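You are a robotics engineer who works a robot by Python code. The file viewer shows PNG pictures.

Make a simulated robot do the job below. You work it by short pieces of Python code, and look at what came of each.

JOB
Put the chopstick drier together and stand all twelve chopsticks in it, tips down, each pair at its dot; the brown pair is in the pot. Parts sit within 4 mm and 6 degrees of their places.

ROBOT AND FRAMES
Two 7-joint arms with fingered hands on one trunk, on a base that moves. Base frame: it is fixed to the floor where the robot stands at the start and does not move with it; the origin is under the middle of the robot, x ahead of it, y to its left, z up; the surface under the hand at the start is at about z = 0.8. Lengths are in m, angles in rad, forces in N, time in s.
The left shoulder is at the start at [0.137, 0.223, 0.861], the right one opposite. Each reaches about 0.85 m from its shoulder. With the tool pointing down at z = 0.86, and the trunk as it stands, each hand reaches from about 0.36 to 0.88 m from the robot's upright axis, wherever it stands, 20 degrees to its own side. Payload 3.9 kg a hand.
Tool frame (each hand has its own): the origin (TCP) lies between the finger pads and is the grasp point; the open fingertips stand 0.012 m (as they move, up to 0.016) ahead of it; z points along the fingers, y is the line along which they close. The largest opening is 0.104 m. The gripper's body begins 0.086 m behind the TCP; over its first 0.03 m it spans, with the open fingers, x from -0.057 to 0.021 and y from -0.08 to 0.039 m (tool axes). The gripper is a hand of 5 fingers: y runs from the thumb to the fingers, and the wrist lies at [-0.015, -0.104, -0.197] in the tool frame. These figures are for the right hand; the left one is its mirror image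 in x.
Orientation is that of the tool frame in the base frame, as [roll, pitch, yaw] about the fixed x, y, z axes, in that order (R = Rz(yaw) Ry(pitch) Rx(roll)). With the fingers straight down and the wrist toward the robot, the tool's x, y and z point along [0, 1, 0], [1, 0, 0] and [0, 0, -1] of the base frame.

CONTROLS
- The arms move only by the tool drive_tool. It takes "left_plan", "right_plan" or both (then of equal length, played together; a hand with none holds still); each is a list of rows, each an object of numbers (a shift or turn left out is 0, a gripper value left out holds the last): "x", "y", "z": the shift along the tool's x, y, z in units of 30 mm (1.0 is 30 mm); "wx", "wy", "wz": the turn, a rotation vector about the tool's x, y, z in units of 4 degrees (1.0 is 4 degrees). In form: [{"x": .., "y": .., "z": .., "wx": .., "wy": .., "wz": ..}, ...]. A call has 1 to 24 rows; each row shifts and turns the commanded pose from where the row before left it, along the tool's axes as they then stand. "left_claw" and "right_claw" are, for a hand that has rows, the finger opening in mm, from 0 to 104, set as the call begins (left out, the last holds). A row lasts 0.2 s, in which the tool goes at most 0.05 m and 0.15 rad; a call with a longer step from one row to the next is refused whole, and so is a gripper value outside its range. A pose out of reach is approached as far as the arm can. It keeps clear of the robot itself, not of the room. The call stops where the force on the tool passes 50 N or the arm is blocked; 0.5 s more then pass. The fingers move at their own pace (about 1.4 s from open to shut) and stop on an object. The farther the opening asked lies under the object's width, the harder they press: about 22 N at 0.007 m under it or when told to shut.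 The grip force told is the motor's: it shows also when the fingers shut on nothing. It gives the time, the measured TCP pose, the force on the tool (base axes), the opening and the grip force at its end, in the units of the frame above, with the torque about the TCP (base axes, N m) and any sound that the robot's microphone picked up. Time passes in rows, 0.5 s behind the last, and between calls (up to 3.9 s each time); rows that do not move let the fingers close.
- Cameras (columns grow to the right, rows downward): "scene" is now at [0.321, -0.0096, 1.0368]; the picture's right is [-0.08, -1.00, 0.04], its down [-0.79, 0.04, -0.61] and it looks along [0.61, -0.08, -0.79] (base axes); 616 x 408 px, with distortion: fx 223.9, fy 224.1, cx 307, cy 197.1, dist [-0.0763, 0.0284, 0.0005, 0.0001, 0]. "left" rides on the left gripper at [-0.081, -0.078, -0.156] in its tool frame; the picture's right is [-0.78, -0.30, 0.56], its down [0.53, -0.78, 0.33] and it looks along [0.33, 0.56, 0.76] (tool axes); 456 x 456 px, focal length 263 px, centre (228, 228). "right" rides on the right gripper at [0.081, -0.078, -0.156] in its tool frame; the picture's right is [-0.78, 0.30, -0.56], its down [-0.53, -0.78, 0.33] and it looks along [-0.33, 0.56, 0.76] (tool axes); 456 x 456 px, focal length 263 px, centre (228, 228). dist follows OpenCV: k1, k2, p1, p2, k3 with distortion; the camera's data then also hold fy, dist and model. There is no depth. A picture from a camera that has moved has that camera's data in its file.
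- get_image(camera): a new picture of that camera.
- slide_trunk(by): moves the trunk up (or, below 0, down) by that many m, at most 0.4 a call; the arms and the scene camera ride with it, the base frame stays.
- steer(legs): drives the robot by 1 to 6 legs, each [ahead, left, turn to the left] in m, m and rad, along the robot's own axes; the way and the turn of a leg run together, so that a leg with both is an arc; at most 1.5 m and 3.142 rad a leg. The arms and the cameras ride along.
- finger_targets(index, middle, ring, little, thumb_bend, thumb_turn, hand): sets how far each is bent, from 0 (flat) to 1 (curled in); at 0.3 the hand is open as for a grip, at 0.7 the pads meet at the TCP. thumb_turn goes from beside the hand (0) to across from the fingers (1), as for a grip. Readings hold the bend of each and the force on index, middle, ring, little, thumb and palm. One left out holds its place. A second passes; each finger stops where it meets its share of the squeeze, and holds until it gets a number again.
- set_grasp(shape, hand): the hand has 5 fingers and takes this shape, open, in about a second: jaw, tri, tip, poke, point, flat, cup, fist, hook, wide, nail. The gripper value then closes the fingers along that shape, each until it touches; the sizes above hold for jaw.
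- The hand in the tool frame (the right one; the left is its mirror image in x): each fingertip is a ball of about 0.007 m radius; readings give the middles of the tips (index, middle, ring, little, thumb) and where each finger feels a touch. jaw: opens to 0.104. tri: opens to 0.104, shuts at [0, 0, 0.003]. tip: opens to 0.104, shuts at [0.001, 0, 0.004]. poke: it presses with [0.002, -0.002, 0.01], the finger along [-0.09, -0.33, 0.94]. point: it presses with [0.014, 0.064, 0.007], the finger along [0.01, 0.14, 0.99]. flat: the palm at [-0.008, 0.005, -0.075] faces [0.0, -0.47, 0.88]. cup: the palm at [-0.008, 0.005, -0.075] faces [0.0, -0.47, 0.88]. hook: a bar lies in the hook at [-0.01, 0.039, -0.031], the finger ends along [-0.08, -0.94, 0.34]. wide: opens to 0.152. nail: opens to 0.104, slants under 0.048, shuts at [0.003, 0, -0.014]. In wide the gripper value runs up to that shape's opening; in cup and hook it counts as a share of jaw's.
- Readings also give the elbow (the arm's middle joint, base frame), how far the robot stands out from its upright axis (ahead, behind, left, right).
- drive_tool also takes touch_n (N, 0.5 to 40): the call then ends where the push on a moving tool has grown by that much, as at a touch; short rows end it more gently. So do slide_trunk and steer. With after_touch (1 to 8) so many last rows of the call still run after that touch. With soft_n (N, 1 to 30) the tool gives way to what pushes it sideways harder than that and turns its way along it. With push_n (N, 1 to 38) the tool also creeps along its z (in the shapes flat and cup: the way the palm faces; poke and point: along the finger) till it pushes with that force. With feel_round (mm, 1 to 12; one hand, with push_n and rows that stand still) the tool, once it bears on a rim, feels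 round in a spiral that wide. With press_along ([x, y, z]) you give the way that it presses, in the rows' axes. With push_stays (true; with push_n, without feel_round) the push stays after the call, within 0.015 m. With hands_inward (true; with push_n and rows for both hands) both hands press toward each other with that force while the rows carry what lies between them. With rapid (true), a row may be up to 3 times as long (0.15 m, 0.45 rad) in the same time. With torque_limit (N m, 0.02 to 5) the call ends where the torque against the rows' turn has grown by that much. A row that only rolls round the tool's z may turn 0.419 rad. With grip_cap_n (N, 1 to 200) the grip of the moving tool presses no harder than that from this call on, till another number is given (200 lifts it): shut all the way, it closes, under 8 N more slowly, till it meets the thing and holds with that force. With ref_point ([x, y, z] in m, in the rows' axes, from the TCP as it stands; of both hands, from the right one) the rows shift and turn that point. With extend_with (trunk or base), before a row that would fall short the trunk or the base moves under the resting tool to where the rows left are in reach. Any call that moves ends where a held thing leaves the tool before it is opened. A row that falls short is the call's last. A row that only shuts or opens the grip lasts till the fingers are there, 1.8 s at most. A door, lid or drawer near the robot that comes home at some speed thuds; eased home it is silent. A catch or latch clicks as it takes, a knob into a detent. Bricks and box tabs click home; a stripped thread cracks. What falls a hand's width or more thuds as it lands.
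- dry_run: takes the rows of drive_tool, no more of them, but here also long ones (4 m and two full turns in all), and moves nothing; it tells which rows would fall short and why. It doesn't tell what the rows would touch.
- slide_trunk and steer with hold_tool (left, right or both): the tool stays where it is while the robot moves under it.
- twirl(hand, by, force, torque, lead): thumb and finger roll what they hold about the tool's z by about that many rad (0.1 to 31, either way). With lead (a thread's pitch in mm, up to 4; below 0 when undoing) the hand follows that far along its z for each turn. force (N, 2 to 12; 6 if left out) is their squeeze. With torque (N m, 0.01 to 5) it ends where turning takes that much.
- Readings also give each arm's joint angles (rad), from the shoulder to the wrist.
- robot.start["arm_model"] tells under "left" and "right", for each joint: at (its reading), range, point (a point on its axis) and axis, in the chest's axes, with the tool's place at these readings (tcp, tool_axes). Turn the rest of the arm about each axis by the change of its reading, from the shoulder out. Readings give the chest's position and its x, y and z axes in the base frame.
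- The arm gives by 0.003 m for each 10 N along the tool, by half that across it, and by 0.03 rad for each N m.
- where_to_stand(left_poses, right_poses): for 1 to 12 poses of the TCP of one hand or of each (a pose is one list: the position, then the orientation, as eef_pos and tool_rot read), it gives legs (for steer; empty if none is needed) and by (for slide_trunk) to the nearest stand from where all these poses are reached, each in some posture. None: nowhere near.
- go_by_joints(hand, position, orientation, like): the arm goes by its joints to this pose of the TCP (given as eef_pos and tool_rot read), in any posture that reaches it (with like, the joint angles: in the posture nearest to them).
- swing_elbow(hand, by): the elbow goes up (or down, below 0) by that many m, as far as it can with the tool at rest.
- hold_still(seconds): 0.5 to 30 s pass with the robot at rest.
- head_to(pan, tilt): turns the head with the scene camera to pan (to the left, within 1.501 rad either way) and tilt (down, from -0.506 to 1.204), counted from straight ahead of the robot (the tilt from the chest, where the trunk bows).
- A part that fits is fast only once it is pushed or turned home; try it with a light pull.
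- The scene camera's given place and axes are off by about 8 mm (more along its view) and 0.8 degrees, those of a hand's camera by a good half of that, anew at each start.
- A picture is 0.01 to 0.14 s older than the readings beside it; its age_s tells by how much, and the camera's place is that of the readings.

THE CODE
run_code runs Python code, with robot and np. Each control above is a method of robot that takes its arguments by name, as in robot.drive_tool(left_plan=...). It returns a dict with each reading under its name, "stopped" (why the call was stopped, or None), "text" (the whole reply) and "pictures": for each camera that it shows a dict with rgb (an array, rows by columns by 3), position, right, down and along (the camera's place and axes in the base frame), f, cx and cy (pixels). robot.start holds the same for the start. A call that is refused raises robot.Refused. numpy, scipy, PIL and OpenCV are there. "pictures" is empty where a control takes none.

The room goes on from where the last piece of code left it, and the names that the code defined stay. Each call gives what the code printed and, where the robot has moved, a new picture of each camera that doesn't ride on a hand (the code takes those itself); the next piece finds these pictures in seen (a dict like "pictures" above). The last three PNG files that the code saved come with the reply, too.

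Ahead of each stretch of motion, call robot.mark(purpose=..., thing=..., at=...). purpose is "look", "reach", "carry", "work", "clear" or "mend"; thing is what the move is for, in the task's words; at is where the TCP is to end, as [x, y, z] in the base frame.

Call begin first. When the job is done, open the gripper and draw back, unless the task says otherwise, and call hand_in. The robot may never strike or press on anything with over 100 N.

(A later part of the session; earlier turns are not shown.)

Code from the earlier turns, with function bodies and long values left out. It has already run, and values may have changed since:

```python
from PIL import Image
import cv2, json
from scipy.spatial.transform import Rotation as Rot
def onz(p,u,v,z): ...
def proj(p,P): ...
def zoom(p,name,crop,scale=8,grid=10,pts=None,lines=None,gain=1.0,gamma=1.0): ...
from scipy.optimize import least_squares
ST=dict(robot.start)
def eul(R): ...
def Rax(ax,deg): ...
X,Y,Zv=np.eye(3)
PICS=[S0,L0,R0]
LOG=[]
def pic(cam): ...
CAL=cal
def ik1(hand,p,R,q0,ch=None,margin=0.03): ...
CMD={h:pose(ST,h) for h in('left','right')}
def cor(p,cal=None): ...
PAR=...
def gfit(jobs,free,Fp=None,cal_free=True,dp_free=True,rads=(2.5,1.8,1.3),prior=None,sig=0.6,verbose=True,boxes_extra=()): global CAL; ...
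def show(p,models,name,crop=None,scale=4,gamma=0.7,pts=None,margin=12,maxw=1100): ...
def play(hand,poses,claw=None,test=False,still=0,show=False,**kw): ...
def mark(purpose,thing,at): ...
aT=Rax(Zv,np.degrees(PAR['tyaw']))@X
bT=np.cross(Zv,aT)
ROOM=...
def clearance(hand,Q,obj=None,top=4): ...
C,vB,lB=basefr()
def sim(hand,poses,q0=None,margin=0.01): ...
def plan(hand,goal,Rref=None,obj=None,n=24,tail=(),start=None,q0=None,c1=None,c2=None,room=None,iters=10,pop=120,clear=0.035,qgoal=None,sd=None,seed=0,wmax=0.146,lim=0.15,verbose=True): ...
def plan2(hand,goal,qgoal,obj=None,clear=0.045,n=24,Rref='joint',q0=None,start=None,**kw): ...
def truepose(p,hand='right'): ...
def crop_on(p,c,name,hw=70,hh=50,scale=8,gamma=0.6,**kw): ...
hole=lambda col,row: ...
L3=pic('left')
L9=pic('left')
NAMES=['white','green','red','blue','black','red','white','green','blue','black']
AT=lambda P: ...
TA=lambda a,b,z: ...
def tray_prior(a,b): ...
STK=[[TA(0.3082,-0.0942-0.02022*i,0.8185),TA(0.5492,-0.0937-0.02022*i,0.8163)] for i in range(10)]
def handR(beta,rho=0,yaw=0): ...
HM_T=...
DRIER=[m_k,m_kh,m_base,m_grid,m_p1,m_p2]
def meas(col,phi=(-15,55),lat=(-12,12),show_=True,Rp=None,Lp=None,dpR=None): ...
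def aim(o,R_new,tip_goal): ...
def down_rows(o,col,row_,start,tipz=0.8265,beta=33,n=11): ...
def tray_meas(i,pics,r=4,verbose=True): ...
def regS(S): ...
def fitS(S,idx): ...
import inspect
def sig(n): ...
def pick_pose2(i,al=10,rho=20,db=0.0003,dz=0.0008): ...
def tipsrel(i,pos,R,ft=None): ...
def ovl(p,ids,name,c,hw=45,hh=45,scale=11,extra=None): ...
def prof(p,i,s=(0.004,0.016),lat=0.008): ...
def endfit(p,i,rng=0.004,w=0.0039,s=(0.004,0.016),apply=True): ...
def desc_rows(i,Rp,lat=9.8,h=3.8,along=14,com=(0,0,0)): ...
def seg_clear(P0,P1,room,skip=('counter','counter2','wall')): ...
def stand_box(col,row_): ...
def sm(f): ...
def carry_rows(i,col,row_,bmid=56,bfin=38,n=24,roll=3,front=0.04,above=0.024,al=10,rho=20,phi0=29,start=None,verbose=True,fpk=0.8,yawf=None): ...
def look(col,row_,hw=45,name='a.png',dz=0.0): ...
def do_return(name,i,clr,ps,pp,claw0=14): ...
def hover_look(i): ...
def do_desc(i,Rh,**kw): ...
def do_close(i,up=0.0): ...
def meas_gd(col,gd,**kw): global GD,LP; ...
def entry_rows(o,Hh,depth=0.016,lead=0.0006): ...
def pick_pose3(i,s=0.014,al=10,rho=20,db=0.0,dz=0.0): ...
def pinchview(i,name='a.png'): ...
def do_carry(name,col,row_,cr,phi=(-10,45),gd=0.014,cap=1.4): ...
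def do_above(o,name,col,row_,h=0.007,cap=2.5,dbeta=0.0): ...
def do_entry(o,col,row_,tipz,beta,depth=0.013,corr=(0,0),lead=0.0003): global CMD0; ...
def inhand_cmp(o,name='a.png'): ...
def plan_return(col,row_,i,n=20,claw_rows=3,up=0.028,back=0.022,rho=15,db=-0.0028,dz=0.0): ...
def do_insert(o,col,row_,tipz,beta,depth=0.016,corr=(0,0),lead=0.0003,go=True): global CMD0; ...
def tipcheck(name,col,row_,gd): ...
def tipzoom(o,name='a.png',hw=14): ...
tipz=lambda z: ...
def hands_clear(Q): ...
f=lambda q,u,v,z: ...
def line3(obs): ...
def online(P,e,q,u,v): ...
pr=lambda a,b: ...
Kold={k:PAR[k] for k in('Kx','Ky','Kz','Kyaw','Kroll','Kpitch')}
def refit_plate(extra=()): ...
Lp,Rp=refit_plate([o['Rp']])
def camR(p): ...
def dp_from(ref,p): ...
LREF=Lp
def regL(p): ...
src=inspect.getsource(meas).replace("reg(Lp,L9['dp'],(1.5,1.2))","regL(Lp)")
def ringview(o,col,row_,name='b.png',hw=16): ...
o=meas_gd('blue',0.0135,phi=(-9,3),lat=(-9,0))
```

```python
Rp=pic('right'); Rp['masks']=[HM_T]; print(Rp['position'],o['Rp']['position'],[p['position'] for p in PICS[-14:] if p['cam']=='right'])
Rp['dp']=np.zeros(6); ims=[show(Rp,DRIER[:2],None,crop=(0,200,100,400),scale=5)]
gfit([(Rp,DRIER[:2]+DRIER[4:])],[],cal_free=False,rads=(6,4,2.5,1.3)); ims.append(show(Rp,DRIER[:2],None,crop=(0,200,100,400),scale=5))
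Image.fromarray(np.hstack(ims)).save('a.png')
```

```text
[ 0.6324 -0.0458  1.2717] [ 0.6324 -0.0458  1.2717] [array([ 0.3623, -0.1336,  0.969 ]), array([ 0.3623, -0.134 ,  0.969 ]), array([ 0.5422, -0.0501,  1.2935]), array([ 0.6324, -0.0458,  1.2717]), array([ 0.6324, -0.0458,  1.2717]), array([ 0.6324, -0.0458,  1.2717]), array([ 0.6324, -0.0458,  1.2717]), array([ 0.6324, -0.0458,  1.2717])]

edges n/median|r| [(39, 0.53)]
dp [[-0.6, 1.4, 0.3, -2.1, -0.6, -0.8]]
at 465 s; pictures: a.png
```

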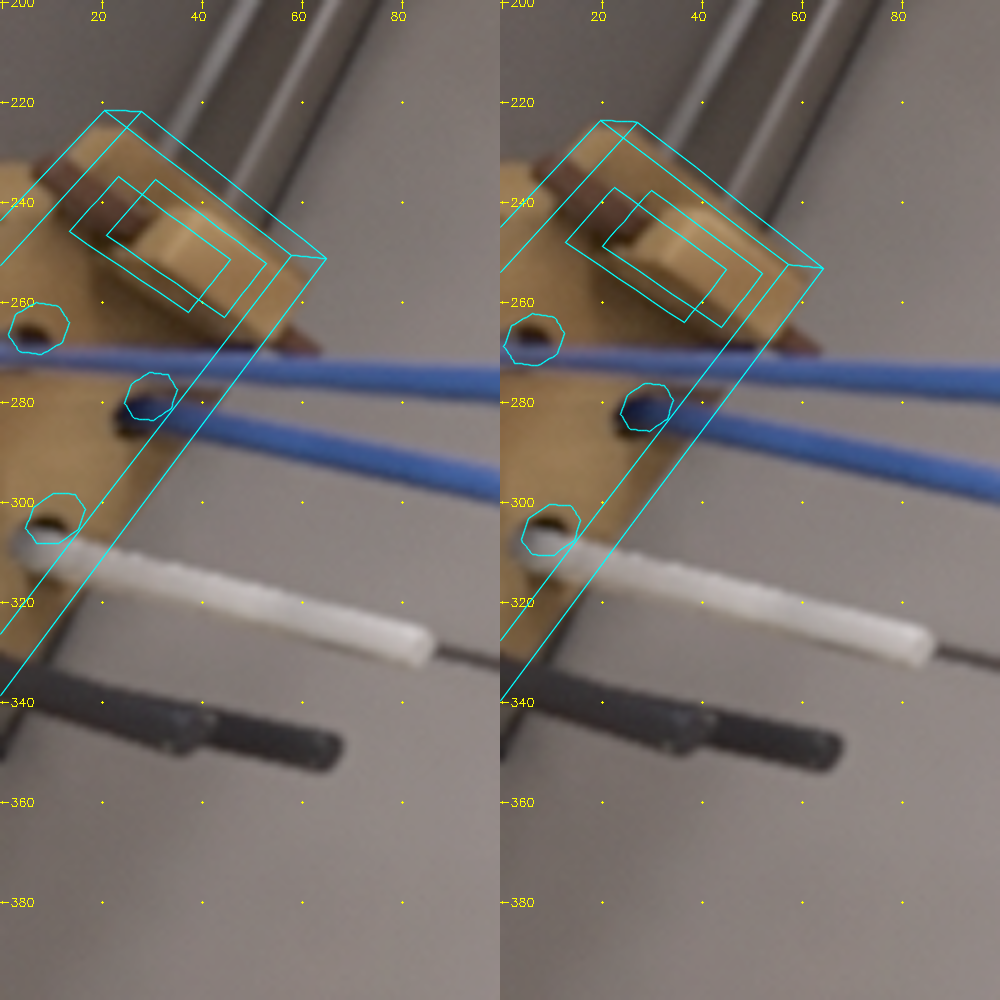

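```python
rs=[p for p in PICS[-14:] if p['cam']=='right'][3:]
for p in rs: print(p.get('dp',np.zeros(6))*1e3,proj(cor(p),[hole(0,1),hole(1,1),hole(0,-1)]).round(1).tolist(),p['right'])
def pin_to(p,P,uv,sd=(.001,.001,.001,.003,.003,.003)):
    def res(x):
        p['dp']=x; return np.r_[((proj(cor(p),P)-np.array(uv))/0.3).ravel(),x/np.array(sd)]
    s=least_squares(res,np.zeros(6),x_scale=0.001); p['dp']=s.x; print('dp',(s.x*1e3).round(1),'res',(s.fun[:-6]*0.3).round(1))
pin_to(Rp,[hole(0,1),hole(1,1),hole(0,-1)],[(27.5,282.8),(8.1,307.6),(5.0,269.7)])
gfit([(Rp,DRIER[:2])],[],cal_free=False,rads=(1.3,1.0)); show(Rp,DRIER[:2],'a.png',crop=(0,215,80,325),scale=9);
```

```text
[ 0.5121  0.2659  0.2872  0.1019 -1.1313  0.6021] [[28.6, 278.7], [9.4, 303.1], [6.0, 265.1]] [0.2762 0.2324 0.9326]
[ 0.6134  0.6498  0.2789  0.7313 -1.1247  0.6921] [[28.3, 278.8], [9.1, 303.3], [5.7, 265.2]] [0.2762 0.2324 0.9326]
[-0.2331 -1.0139 -0.2847  0.6298  1.1286  0.8652] [[31.2, 277.7], [12.2, 301.9], [8.9, 264.1]] [0.2762 0.2324 0.9326]
[-0.323  -0.9587 -0.2594  0.5971  1.1632  0.7736] [[31.2, 277.8], [12.3, 302.0], [9.0, 264.2]] [0.2762 0.2324 0.9326]
[-0.6106  1.3928  0.2971 -2.1059 -0.5837 -0.7991] [[29.0, 280.9], [9.8, 305.5], [6.5, 267.5]] [0.2762 0.2324 0.9326]
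dp [-0.4  2.1  0.2 -5.2 -2.9 -3.1] res [ 0.1  0.1  0.1  0.  -0.1 -0.3]

edges n/median|r| [(45, 0.24)]
dp [[-0.2, 2.8, 0.4, -3.0, -2.3, -1.8]]
at 465 s; pictures: a.png
```

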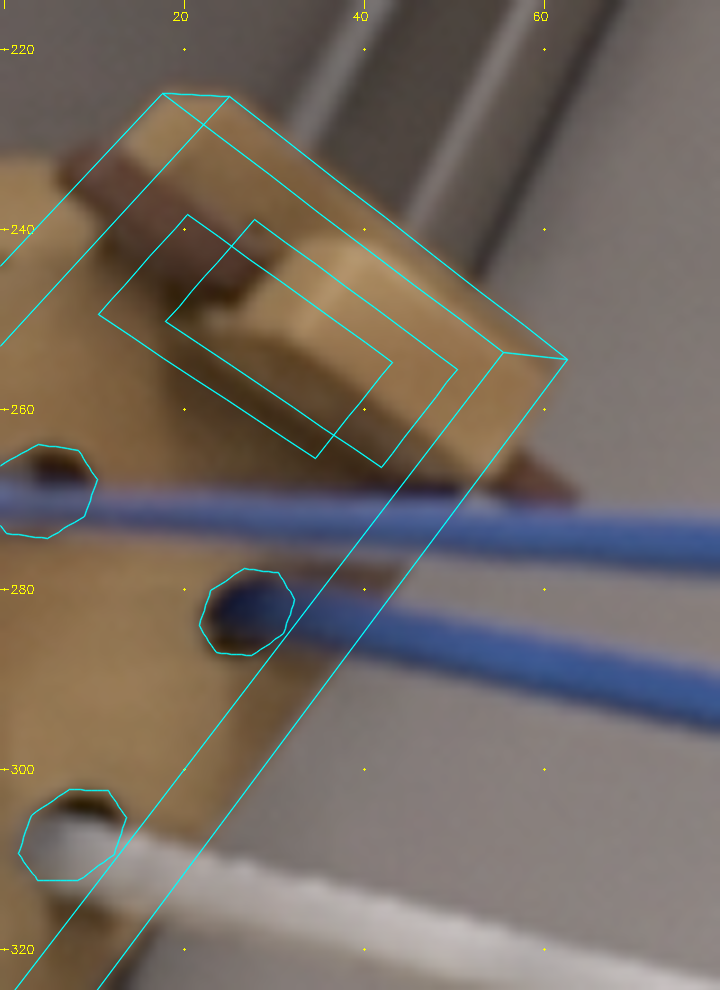

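```python
Knew={k:PAR[k] for k in Kold}; h1=hole(0,1); PAR.update(Kold); h0=hole(0,1); print(h0,h1,proj(cor(rs[0]),[hole(0,1),hole(1,1),hole(0,-1)]).round(1).tolist()); PAR.update(Knew)
print(CAL)
for p in rs: print(p['position'],p['right'],p['down'],p['along'],p.get('age_s'))
print(ST['right_eef_pos'],ST['right_tool_rot'],CMD['right'][0],eul(CMD['right'][1]))
print(np.abs(rs[0]['rgb'][230:330,0:80].astype(int)-Rp['rgb'][230:330,0:80]).mean())
Image.fromarray(np.hstack([zoom(cor(p),None,(0,230,60,320),8,gamma=0.7,pts=[hole(0,1),hole(1,1),hole(0,-1)]) for p in(rs[0],Rp)])).save('a.png')
```

```text
[0.8282 0.0072 0.9663] [0.828  0.008  0.9663] [[28.3, 279.4], [9.1, 303.9], [5.7, 265.9]]
{'scene': array([-0.0012,  0.0034, -0.0088,  0.0067,  0.0077,  0.0026]), 'left': array([-0.    ,  0.0025,  0.0026, -0.0082, -0.0021,  0.0058]), 'right': array([-0.0018, -0.0027,  0.0041,  0.0011, -0.0011,  0.0004])}
[ 0.6324 -0.0458  1.2717] [0.2762 0.2324 0.9326] [ 0.5674 -0.8226  0.037 ] [ 0.7757  0.5189 -0.3591] 0.04
[ 0.6324 -0.0458  1.2717] [0.2762 0.2324 0.9326] [ 0.5674 -0.8226  0.037 ] [ 0.7757  0.5189 -0.3591] 0.04
[ 0.6324 -0.0458  1.2717] [0.2762 0.2324 0.9326] [ 0.5674 -0.8226  0.037 ] [ 0.7757  0.5189 -0.3591] 0.04
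[ 0.6324 -0.0458  1.2717] [0.2762 0.2324 0.9326] [ 0.5674 -0.8226  0.037 ] [ 0.7757  0.5189 -0.3591] 0.04
[ 0.6324 -0.0458  1.2717] [0.2762 0.2324 0.9326] [ 0.5674 -0.8226  0.037 ] [ 0.7757  0.5189 -0.3591] 0.04
[0.7976, 0.0239, 1.2028] [3.081, 0.676, 3.032] [0.7997 0.0221 1.2028] [3.0744 0.6797 3.0227]
3.4323333333333332
at 465 s; pictures: a.png
```

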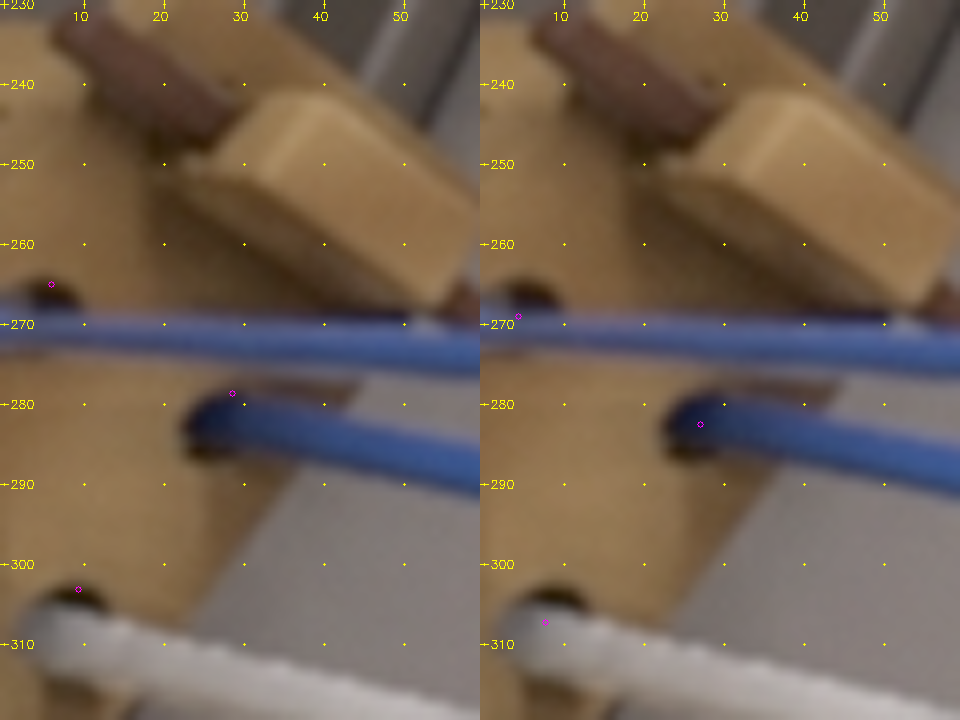

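```python
old=[p for p in PICS if p['cam']=='right' and abs(p['st']['time']-396.3)<0.05][0]; oldL=[p for p in PICS if p['cam']=='left' and abs(p['st']['time']-396.3)<0.05][0]
PAR.update(Kold); hs=[hole(c,r) for c in range(6) for r in(1,-1)]
a=zoom(cor(old),None,(60,250,160,380),6,gamma=0.7,pts=hs); b=zoom(cor(oldL),None,(280,80,380,210),6,gamma=0.7,pts=hs); PAR.update(Knew)
Image.fromarray(np.hstack([a,b])).save('a.png')
print([(l['time'],l['right_eef_pos'],l['right_tool_rot']) for l in LOG[-2:]]); pos,R=truepose({k:v for k,v in rs[0].items() if k!='dp'}); print(pos,eul(R)); print(truepose(Rp)[0],eul(truepose(Rp)[1]))
```

```text
[(462.1, [0.7035, 0.0207, 1.2151], [3.078, 0.606, 3.034]), (464.5, [0.7976, 0.0239, 1.2028], [3.081, 0.676, 3.032])]
[0.7986 0.0236 1.2043] [3.0802 0.6739 3.0306]
[0.7987 0.026  1.2049] [3.0837 0.6765 3.0309]
at 465 s; pictures: a.png
```

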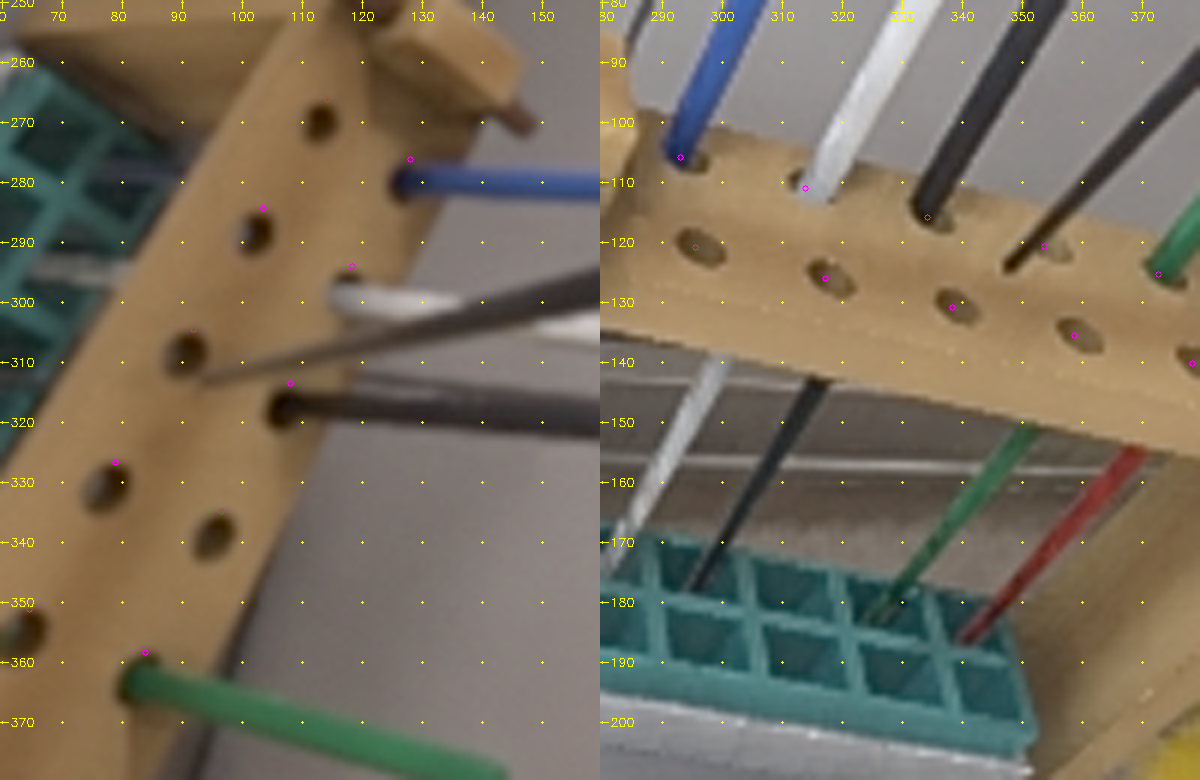

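```python
import linecache
L2_=linecache.cache['code2'][2]; k=[i for i,ln in enumerate(L2_) if ln.startswith('def camR')][0]; j=k+1
while L2_[j].startswith(' '): j+=1
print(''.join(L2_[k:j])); exec(''.join(L2_[k:j]))
def dp_from(ref,p):
    a=cor(ref); b=cor({k:v for k,v in p.items() if k!='dp'})
    return np.r_[a['position']-b['position'],Rot.from_matrix(camR(a).T@camR(b)).as_rotvec()]
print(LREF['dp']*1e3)
o=meas_gd('blue',0.0135,phi=(-9,3),lat=(-9,0)); ringview(o,0,-1)
```

```text
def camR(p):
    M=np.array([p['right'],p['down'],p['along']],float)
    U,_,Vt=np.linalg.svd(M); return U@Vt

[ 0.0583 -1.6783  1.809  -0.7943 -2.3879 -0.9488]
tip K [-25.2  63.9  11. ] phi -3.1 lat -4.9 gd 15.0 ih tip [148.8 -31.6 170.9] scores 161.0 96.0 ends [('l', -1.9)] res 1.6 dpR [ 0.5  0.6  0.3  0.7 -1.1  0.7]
at 465 s; pictures: a.png, b.png
```

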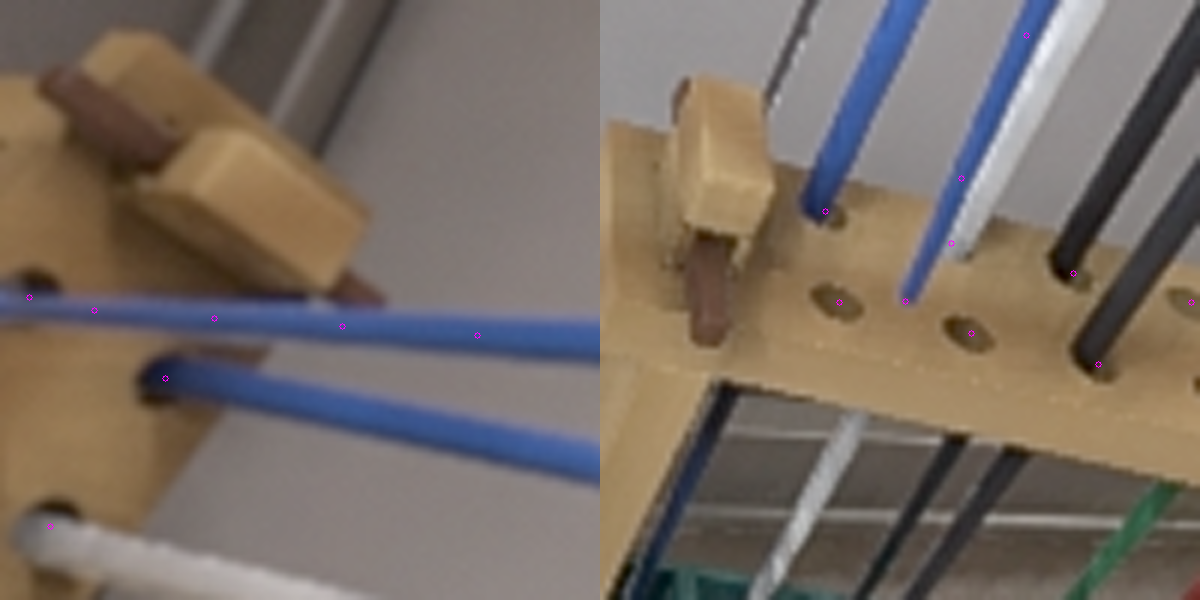

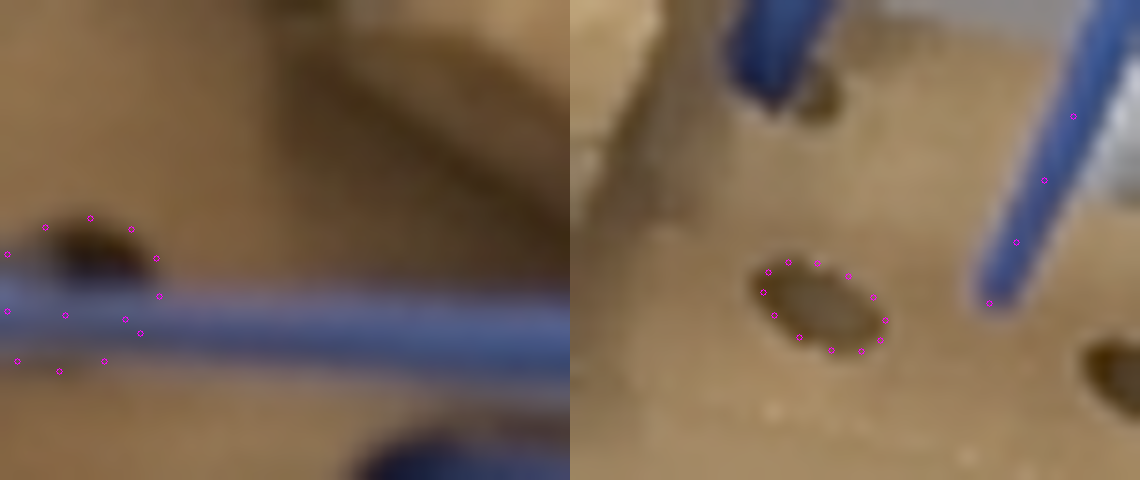

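```python
b_now=np.degrees(np.arctan2(CMD['right'][1][:,2]@vB,-CMD['right'][1][2,2])); print(b_now)
do_insert(o,0,-1,0.846,b_now+2.5,lead=0.0)
tipcheck('blue',0,-1,o['gd'])
```

```text
39.0371789851532
err 0.0 q end [ 1.02  0.36 -0.27  0.98  0.86 -0.99 -1.31] end [0.8002 0.011  1.0728] [(0.005, 's0b', 'hand0', 0), (0.015, 's1b', 'hand0', 0), (0.017, 's2f', 'hand2', 0)]
16 rows: every row is in reach
t 468.2 stopped None pos [0.7978 0.0115 1.0733] err [-0.0024  0.0005  0.0005] rot err [-0.002  0.005  0.007] F [-0.3, -0.2, -1.0] T [0.02, -0.01, -0.01] open 0.0016 grip 3.2
   q [1.025, 0.363, -0.272, 0.99, 0.864, -1.002, -1.311] elbow [0.4053, -0.2186, 1.1214] ff [1.9, 0.0, 0.0, 0.1, 2.0, 0.1]
   >> right joints allow a turn about the tool's z of: [1.396, -0.698]
[0.0014, 0.0042, 0.0035] [-0.0005, -0.0081, 0.0024] [[0.0013, 0.002, 0.0034], None, None, None, [0.001, -0.0037, 0.003]]
tip K [ -16.    69.8 -118. ] phi 0.1 lat -0.8 gd 17.1 ih tip [148.6 -33.2 167.7] scores 106.0 135.0 ends [('l', -3.4)] res 1.6 dpR [ 0.5  0.3  1.1  0.2 -1.4  1. ]
tip from hole axis (fwd,left) mm -1.6 -0.2 z 0.8482
at 468 s; pictures: scene, b.png, a.png
```

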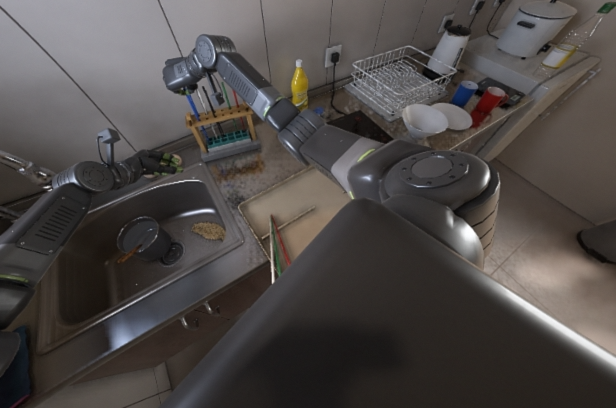

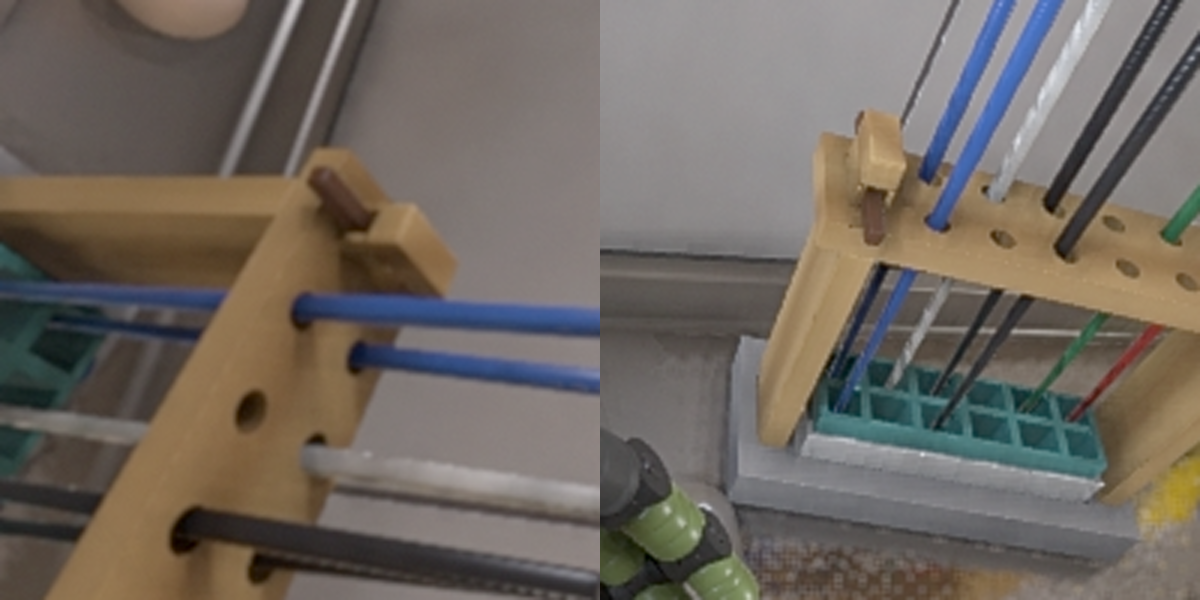

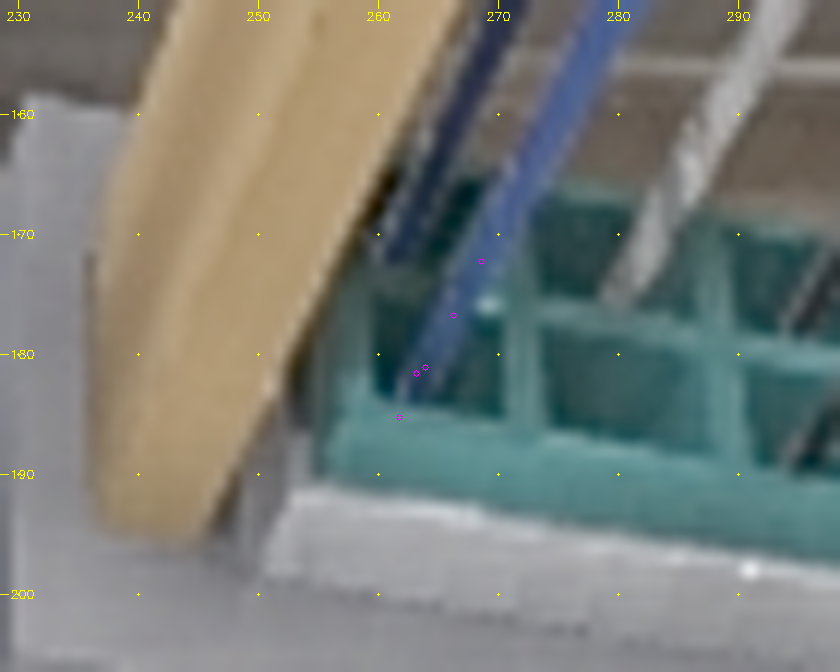

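```python
ROOM['s0f']=stand_box(0,-1); pc,Rc=CMD['right']
clr=[(pc,Rc)]*3+[(pc+f*(0.016*Zv-0.022*vB),Rc) for f in(0.2,0.55,1.0)]; Q,er=sim('right',clr)
Rt=handR(10,3,1.0); g0=TA(0.480,-0.251,0.845)-Rt@np.array([0.0005,0,0.0035])
qg,_,_=ik1('right',g0,Rt,np.array([0.1,0.8,-0.15,1.6,1.5,-1.25,-1.4]))
ps=plan2('right',(g0,Rt),qg,None,clear=0.04,n=16,q0=Q[-1],start=clr[-1]); print(clearance('right',plan.last[4][:9],None,4))
mark('clear','blue chopstick',clr[-1][0]); d=play('right',clr,claw=12)
mark('mend','tray',TA(0.498,-0.251,0.822)); d=play('right',ps,claw=28); print(ST['right_fingertips'][0],ST['right_fingertips'][4],ST['right_bend'])
Rp=pic('right'); Sp=pic('scene'); regS(Sp); Lp=regL(pic('left')); pos,R=truepose(Rp); print([AT(pos+R@np.array(ST['right_fingertips'][k])) for k in(0,4)])
rim=[(TA(0.5013,-0.108,0.824),TA(0.5113,-0.388,0.824))]
zoom(cor(Rp),'a.png',(0,0,456,456),2,grid=20,gamma=0.7,lines=rim); Image.fromarray(cv2.resize(Lp['rgb'],None,fx=2,fy=2,interpolation=cv2.INTER_CUBIC)).save('b.png')
```

```text
cost 0.53 {'err': 0.0, 'margin': 0.726, 'dp': 0.041, 'dw': 0.078, 'dq': 0.14, 'length': 0.409, 'turn': 0.646, 'clear': 0.008} q end [ 0.05  0.78 -0.03  1.63  1.41 -1.28 -1.37] x [-0.14 -0.1  -0.15  0.1   0.07  0.07 -0.02 -0.19  0.01  0.02]
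   tcp [[0.76, 0.0, 1.07], [0.67, -0.06, 0.98], [0.61, -0.11, 0.93], [0.55, -0.15, 0.88]] elbow z [1.09 1.03 1.02 1.02 1.03 1.03] [(0.008, 'counter', 'hand0', 15), (0.015, 's0f', 'hand0', 0), (0.032, 's2f', 'hand0', 0)]
[(0.015, 's0f', 'hand0', 0), (0.032, 's2f', 'hand0', 0), (0.042, 's0b', 'hand0', 0), (0.043, 's1b', 'hand0', 0)]
t 470.8 stopped None pos [0.7751 0.0133 1.0896] err [-0.0032  0.0006  0.0008] rot err [-0.002  0.005  0.007] F [-0.1, 0.0, -0.4] T [0.0, -0.01, -0.01] open 0.0102 grip 0.1
   q [0.977, 0.387, -0.276, 1.152, 0.827, -1.068, -1.203] elbow [0.399, -0.2275, 1.11] ff [0.0, 0.0, 0.0, 0.0, 0.1, 0.0]
   >> right joints allow a turn about the tool's z of: [1.396, -1.047]
t 474.5 stopped None pos [ 0.5097 -0.1811  0.8487] err [-0.0012 -0.0011  0.0002] rot err [-0.003 -0.004  0.004] F [0.1, -0.8, 0.0] T [-0.02, -0.03, -0.01] open 0.0255 grip 0.1
   q [0.051, 0.761, -0.009, 1.641, 1.389, -1.309, -1.368] elbow [0.2354, -0.4204, 1.0304] ff [0.1, 0.1, 0.1, 0.1, 0.1, 0.1]
   >> right joints allow a turn about the tool's z of: [1.92, -2.443]
[0.0004, 0.0215, 0.0042] [0.0001, -0.0222, 0.0026] [0.59, 0.93, 0.95, 0.96, 0.6, 1.0]
[array([ 0.4777, -0.2291,  0.8475]), array([ 0.4787, -0.2728,  0.8469])]
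at 475 s; pictures: scene, a.png, b.png
```

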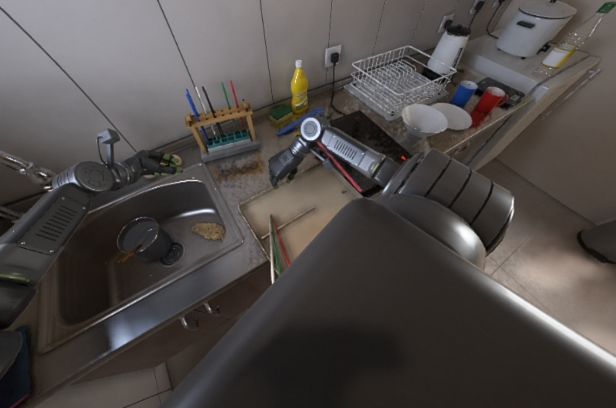

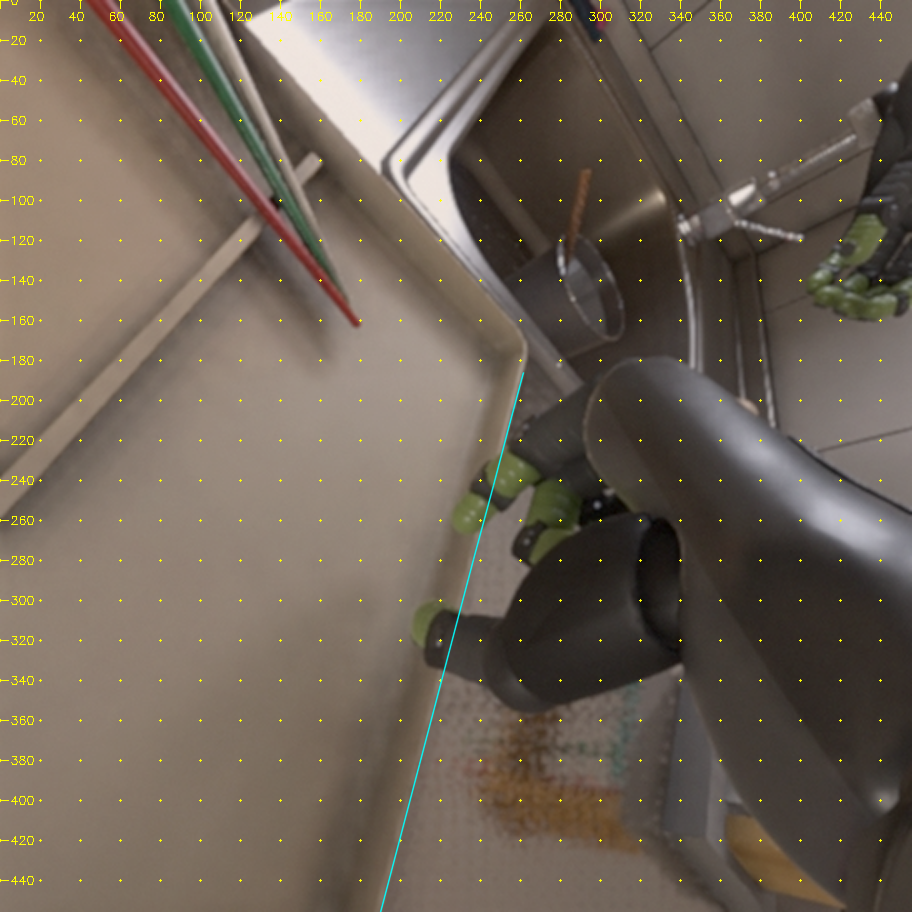

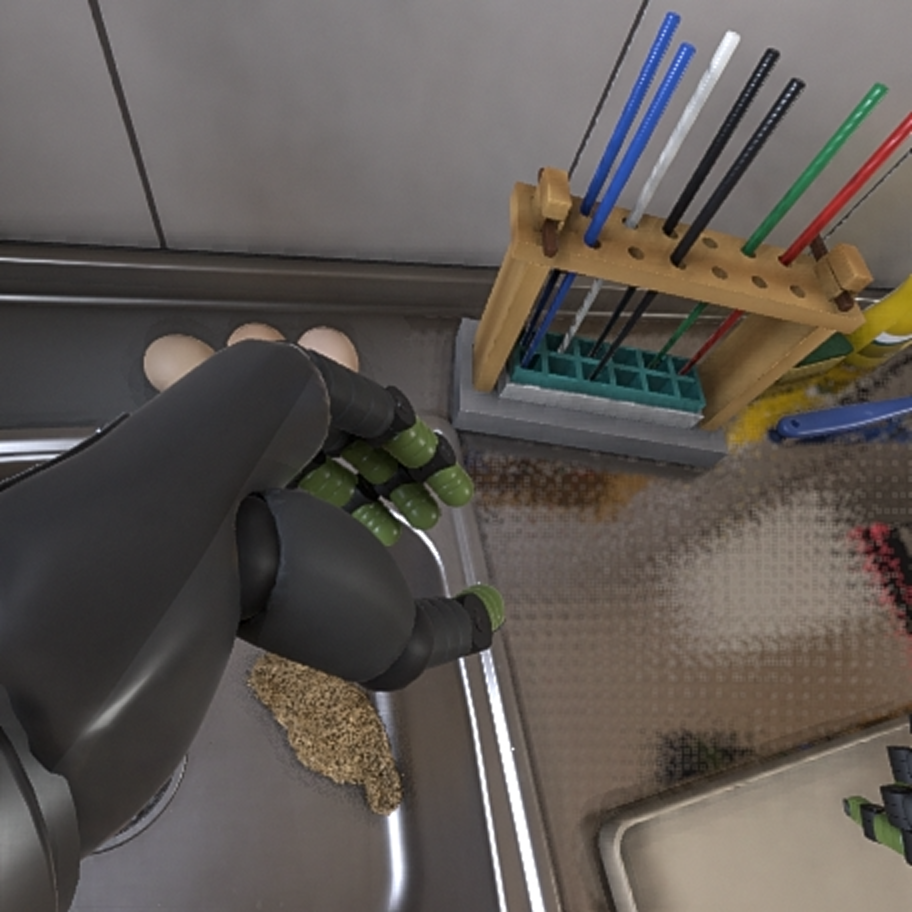

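```python
pc,Rc=CMD['right']; mid=(np.array(ST['right_fingertips'][0])+np.array(ST['right_fingertips'][4]))/2; off=pc+Rc@mid-(pos+R@mid); rows=[]
seq=[(0.482,0.838),(0.486,0.826),(0.491,0.8195),(0.495,0.818),(0.4975,0.818),(0.500,0.818)]
steps=np.array([3.5,6,9,11,13,14,14,14,14,12.5,10,7.5,4.5,2.3]); steps*=(0.6355-0.5)/steps.sum()
seq+=[(a_,0.818) for a_ in 0.5+np.cumsum(steps)]
for a_,z in seq:
    f=np.clip((a_-0.5)/0.1355,0,1); R_=Rax(Zv,0.8-1.8*f)@Rc; rows.append((TA(a_,-0.251+0.0125*f,z)+off-R_@mid,R_))
Q,e_=sim('right',rows); print(e_.max(),Q[-1].round(2),clearance('right',Q,None,4)); t=play('right',rows,test=True)
if 'every row' in t:
    mark('mend','tray',rows[-1][0]); d=play('right',rows); print(d.get('right_touch'))
    Rp=pic('right'); Sp=pic('scene'); regS(Sp); Lp=regL(pic('left')); rim=[(TA(0.644,-0.085,0.824),TA(0.644,-0.42,0.824)),(TA(0.31,-0.072,0.824),TA(0.63,-0.072,0.824)),(TA(0.294,-0.085,0.824),TA(0.294,-0.3,0.824))]
    crop_on(Sp,TA(0.45,-0.18,0.82),'a.png',hw=85,hh=75,scale=6,gamma=0.7,grid=20,lines=rim); zoom(cor(Lp),'b.png',(230,230,456,456),4,grid=20,gamma=0.8,lines=rim)
```

```text
3.958848934004279e-13 [ 0.74  0.54 -0.25  0.69  1.28 -1.33 -1.75] [(-0.022, 'counter', 'hand0', 7), (0.003, 'counter2', 'hand0', 19), (0.047, 'drier', 'hand3', 19), (0.068, 'pegR', 'hand6', 19)]
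20 rows: every row is in reach
t 479.1 stopped None pos [ 0.6632 -0.145   0.821 ] err [-0.0016  0.0002  0.0017] rot err [-0.     0.005  0.011] F [-1.5, -1.0, -0.6] T [-0.02, 0.02, 0.02] open 0.0261 grip 1.0
   q [0.735, 0.545, -0.244, 0.709, 1.288, -1.339, -1.751] elbow [0.3658, -0.2979, 1.0685] ff [1.6, 0.0, 0.1, 0.0, 0.4, 0.0]
   >> right joints allow a turn about the tool's z of: [3.84, -0.349]
[[-0.0042, 0.0183, 0.0083], None, None, None, [-0.0072, -0.0194, 0.0041]]
at 479 s; pictures: scene, a.png, b.png
```

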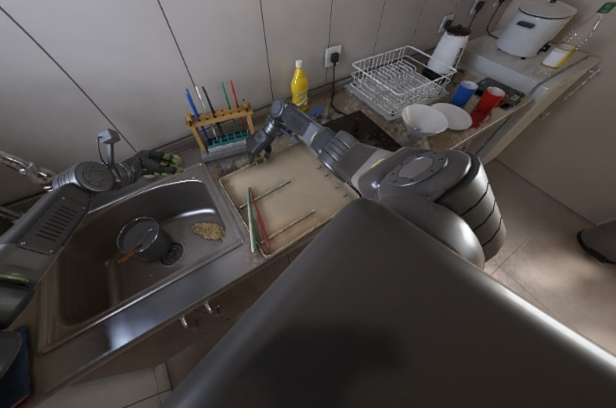

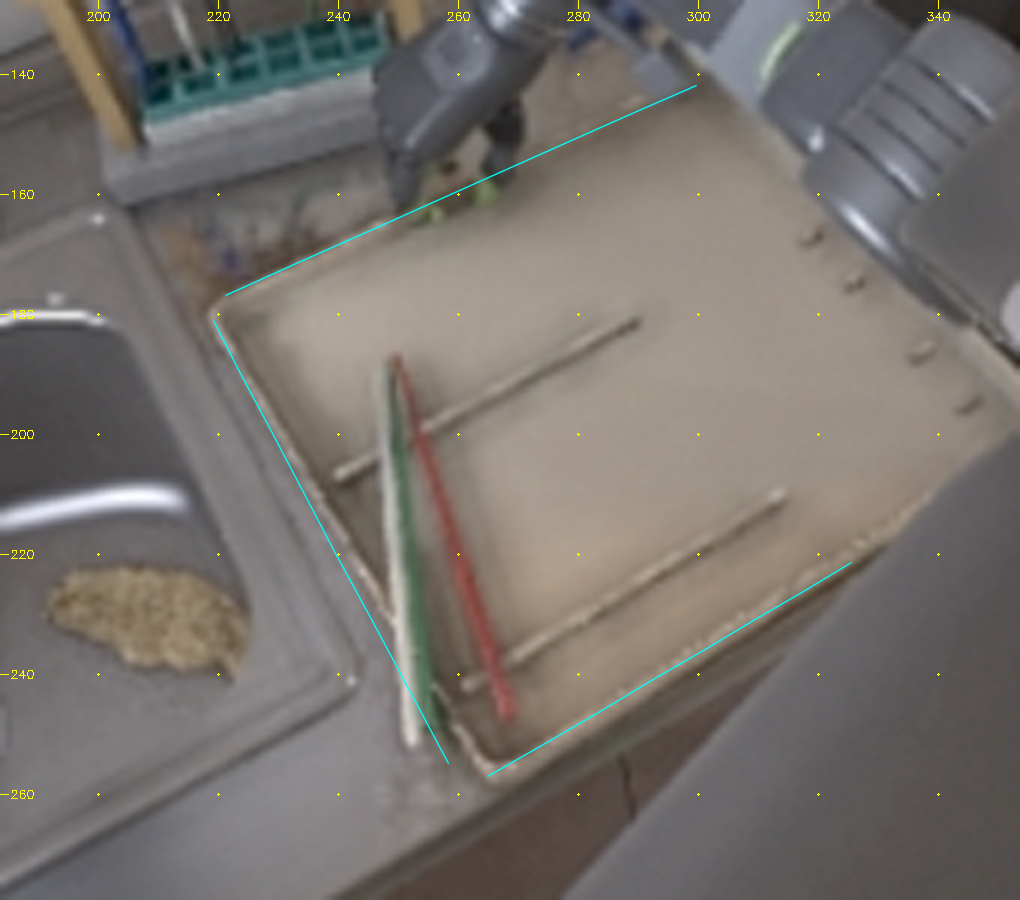

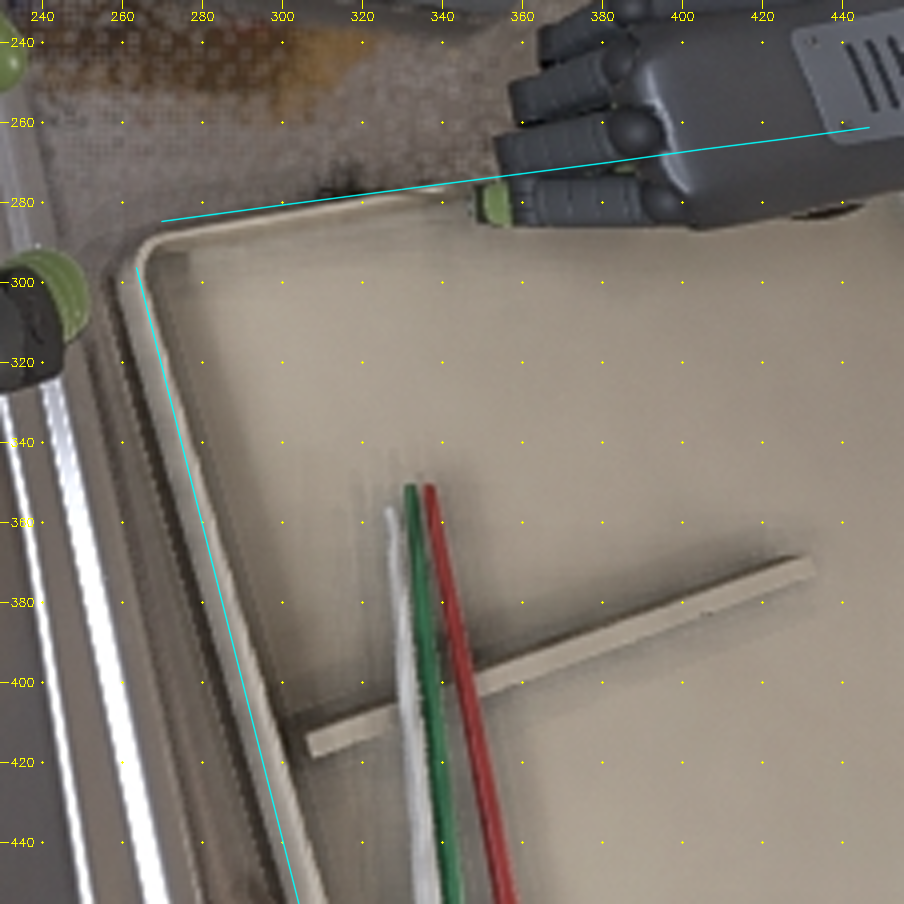

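```python
qS,qL=cor(Sp),cor(Lp)
f=lambda q,u,v,z: AT(onz(q,u,v,z))[:2].round(4)
print('L far rim',f(qL,275,287,0.824),f(qL,335,277,0.824),'left rim',f(qL,266,305,0.824),f(qL,308,450,0.824),'far rest',f(qL,307,415.5,0.815),f(qL,432,370.5,0.815))
print('S left rim',f(qS,221,183,0.824),f(qS,262,250,0.824),'near rim',f(qS,270,255,0.824),f(qS,330,218.5,0.824),'near rest',f(qS,261,242,0.815),f(qS,314,210.5,0.815),'far rest',f(qS,239.5,207,0.815),f(qS,290,181,0.815))
for i,tp,en,z0 in((2,(336.8,350.5),(268.3,247.3),0.8185),(1,(332,350.7),(256.5,249),0.829),(0,(326.7,356.3),(252.4,251.8),0.833)):
    A=onz(qS,*en,z0); B=onz(qL,*tp,0.8160 if i==2 else 0.814); print(NAMES[i],AT(A),AT(B),np.linalg.norm(B-A).round(4)); STK[i]=[A,B]
crop_on(Sp,TA(0.42,-0.11,0.82),'a.png',hw=30,hh=42,scale=12,gamma=0.7,grid=10,lines=[tuple(STK[i]) for i in range(3)])
crop_on(Sp,TA(0.42,-0.11,0.82),'b.png',hw=30,hh=42,scale=12,gamma=0.7,grid=10);
```

```text
L far rim [ 0.6401 -0.0913] [ 0.6428 -0.189 ] left rim [ 0.6188 -0.0721] [ 0.4691 -0.0776] far rest [ 0.495  -0.0912] [ 0.5018 -0.2896]
S left rim [ 0.6172 -0.0746] [ 0.3172 -0.0877] near rim [ 0.2911 -0.1006] [ 0.2942 -0.3182] near rest [ 0.3453 -0.0969] [ 0.3502 -0.2945] far rest [ 0.4955 -0.0913] [ 0.4983 -0.2894]
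red [ 0.3169 -0.1077  0.8185] [ 0.5506 -0.1559  0.816 ] 0.2387
green [ 0.3265 -0.0753  0.829 ] [ 0.5516 -0.1503  0.814 ] 0.2377
white [ 0.3235 -0.0614  0.833 ] [ 0.5468 -0.1402  0.814 ] 0.2376
at 479 s; pictures: a.png, b.png
```

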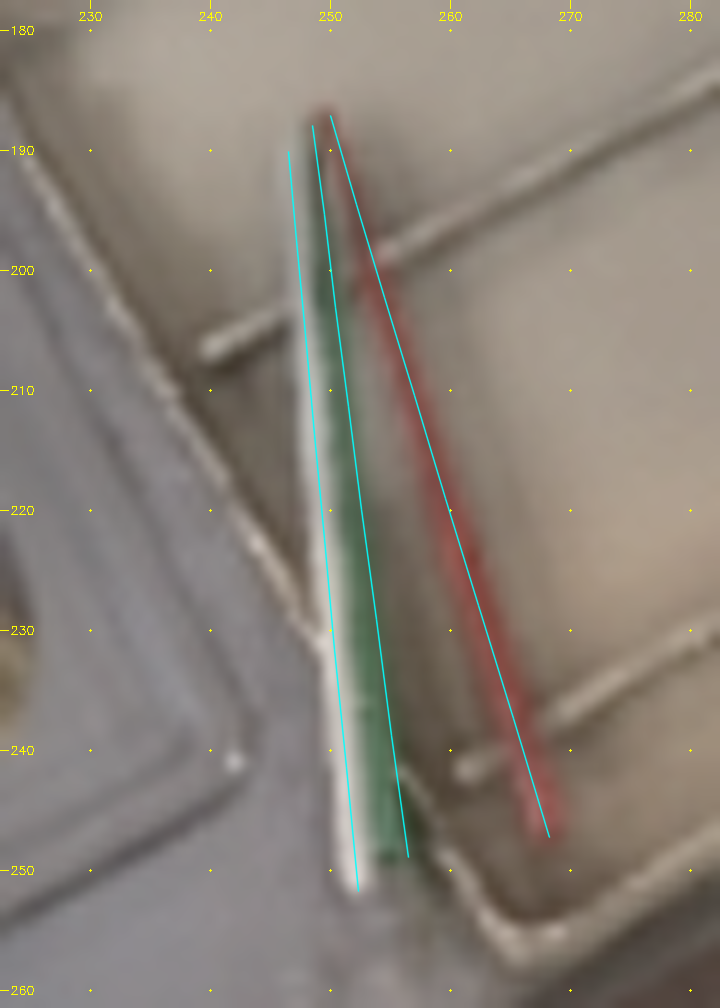

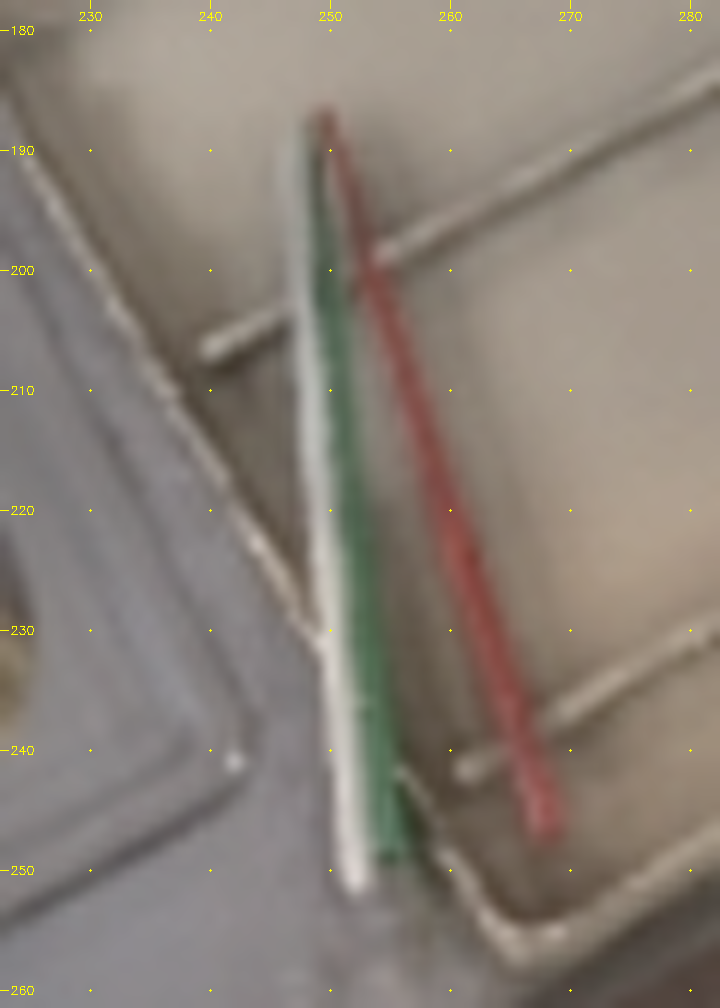

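```python
e=STK[2][1]-STK[2][0]; e/=np.linalg.norm(e); STK[2][0]=STK[2][1]-0.241*e
STK[1][0]=onz(qS,255.0,249.3,0.831); STK[0][0]=onz(qS,252.2,251.8,0.833)
pp,Rp_=pick_pose3(2,0.0155,rho=13,db=-0.0012,dz=-0.0005); hov=(pp+0.021*Zv,Rp_); pc,Rc=CMD['right']
c1=pc-0.03*aT+0.075*Zv; c2=hov[0]+0.09*aT+0.04*Zv; rv=Rot.from_matrix(Rp_@Rc.T).as_rotvec(); n=14
wt=np.ones(n); wt[:3]=[0.3,0.6,0.85]; wt[-3:]=[0.8,0.5,0.2]
ps=[((1-s)**3*pc+3*(1-s)**2*s*c1+3*(1-s)*s*s*c2+s**3*hov[0],Rot.from_rotvec(sm(s)*rv).as_matrix()@Rc) for s in np.cumsum(wt)/wt.sum()]
Q,e_=sim('right',ps); print(e_.max(),Q[-1].round(2),np.array([AT(p) for p,_ in ps]).round(3)); t=play('right',ps,test=True)
if 'every row' in t:
    mark('reach','red chopstick',pp); d=play('right',ps,claw=8); print(ST['right_bend'])
    Rh,Lh,dl=hover_look(2)
    crop_on(Rh,STK[2][0]+0.03*aT+0.03*bT,'c.png',hw=70,hh=70,scale=7,lines=[tuple(STK[i]) for i in range(3)]+[(TA(0.317,-0.087,0.824),TA(0.47,-0.079,0.824))])
```

```text
7.332853126855138e-14 [-0.4   0.51 -0.07  2.19  0.96 -0.96 -0.92] [[ 0.634 -0.238  0.825]
 [ 0.627 -0.236  0.836]
 [ 0.613 -0.23   0.848]
 [ 0.591 -0.22   0.86 ]
 [ 0.564 -0.206  0.868]
 [ 0.534 -0.19   0.872]
 [ 0.502 -0.173  0.874]
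 [ 0.468 -0.157  0.873]
 [ 0.434 -0.141  0.87 ]
 [ 0.401 -0.128  0.864]
 [ 0.37  -0.118  0.857]
 [ 0.347 -0.114  0.85 ]
 [ 0.334 -0.112  0.844]
 [ 0.33  -0.112  0.842]]
14 rows: every row is in reach
t 480.1 stopped stopped in row 3 (right hand): the held thing left the tool; the commanded pose is now the measured one pos [ 0.6584 -0.1444  0.8322] err [ 0.3162 -0.0803 -0.0102] rot err [-0.172 -0.003  0.205] F [0.7, 0.5, 0.2] T [-0.06, 0.02, -0.01] open 0.013 grip 3.1
   q [0.691, 0.567, -0.232, 0.813, 1.292, -1.353, -1.681] elbow [0.3549, -0.303, 1.063] ff [0.0, 0.1, 0.0, 0.0, 0.1, 0.0]
   >> right joints allow a turn about the tool's z of: [4.014, -0.349]
   >> stopped in row 3 (right hand): the held thing left the tool; the commanded pose is now the measured one
[0.64, 0.93, 0.95, 0.96, 0.64, 1.0]
0 white perp 2.9 half width 4.3 -> left 4.4 mm score 0.0
1 green perp 2.9 half width 4.3 -> left 4.3 mm score 0.0
2 red perp 2.9 half width 4.3 -> left 4.3 mm score 0.0
pic-cmd [-1.5  0.8  0.3] read-cmd [0. 0. 0.] [[331.8, -49.7, 13.4], [337.9, -77.3, 14.3]] [0.0007, 0.0128, 0.0047] [0.0, -0.0154, 0.0025]
at 480 s; pictures: scene, b.png
```

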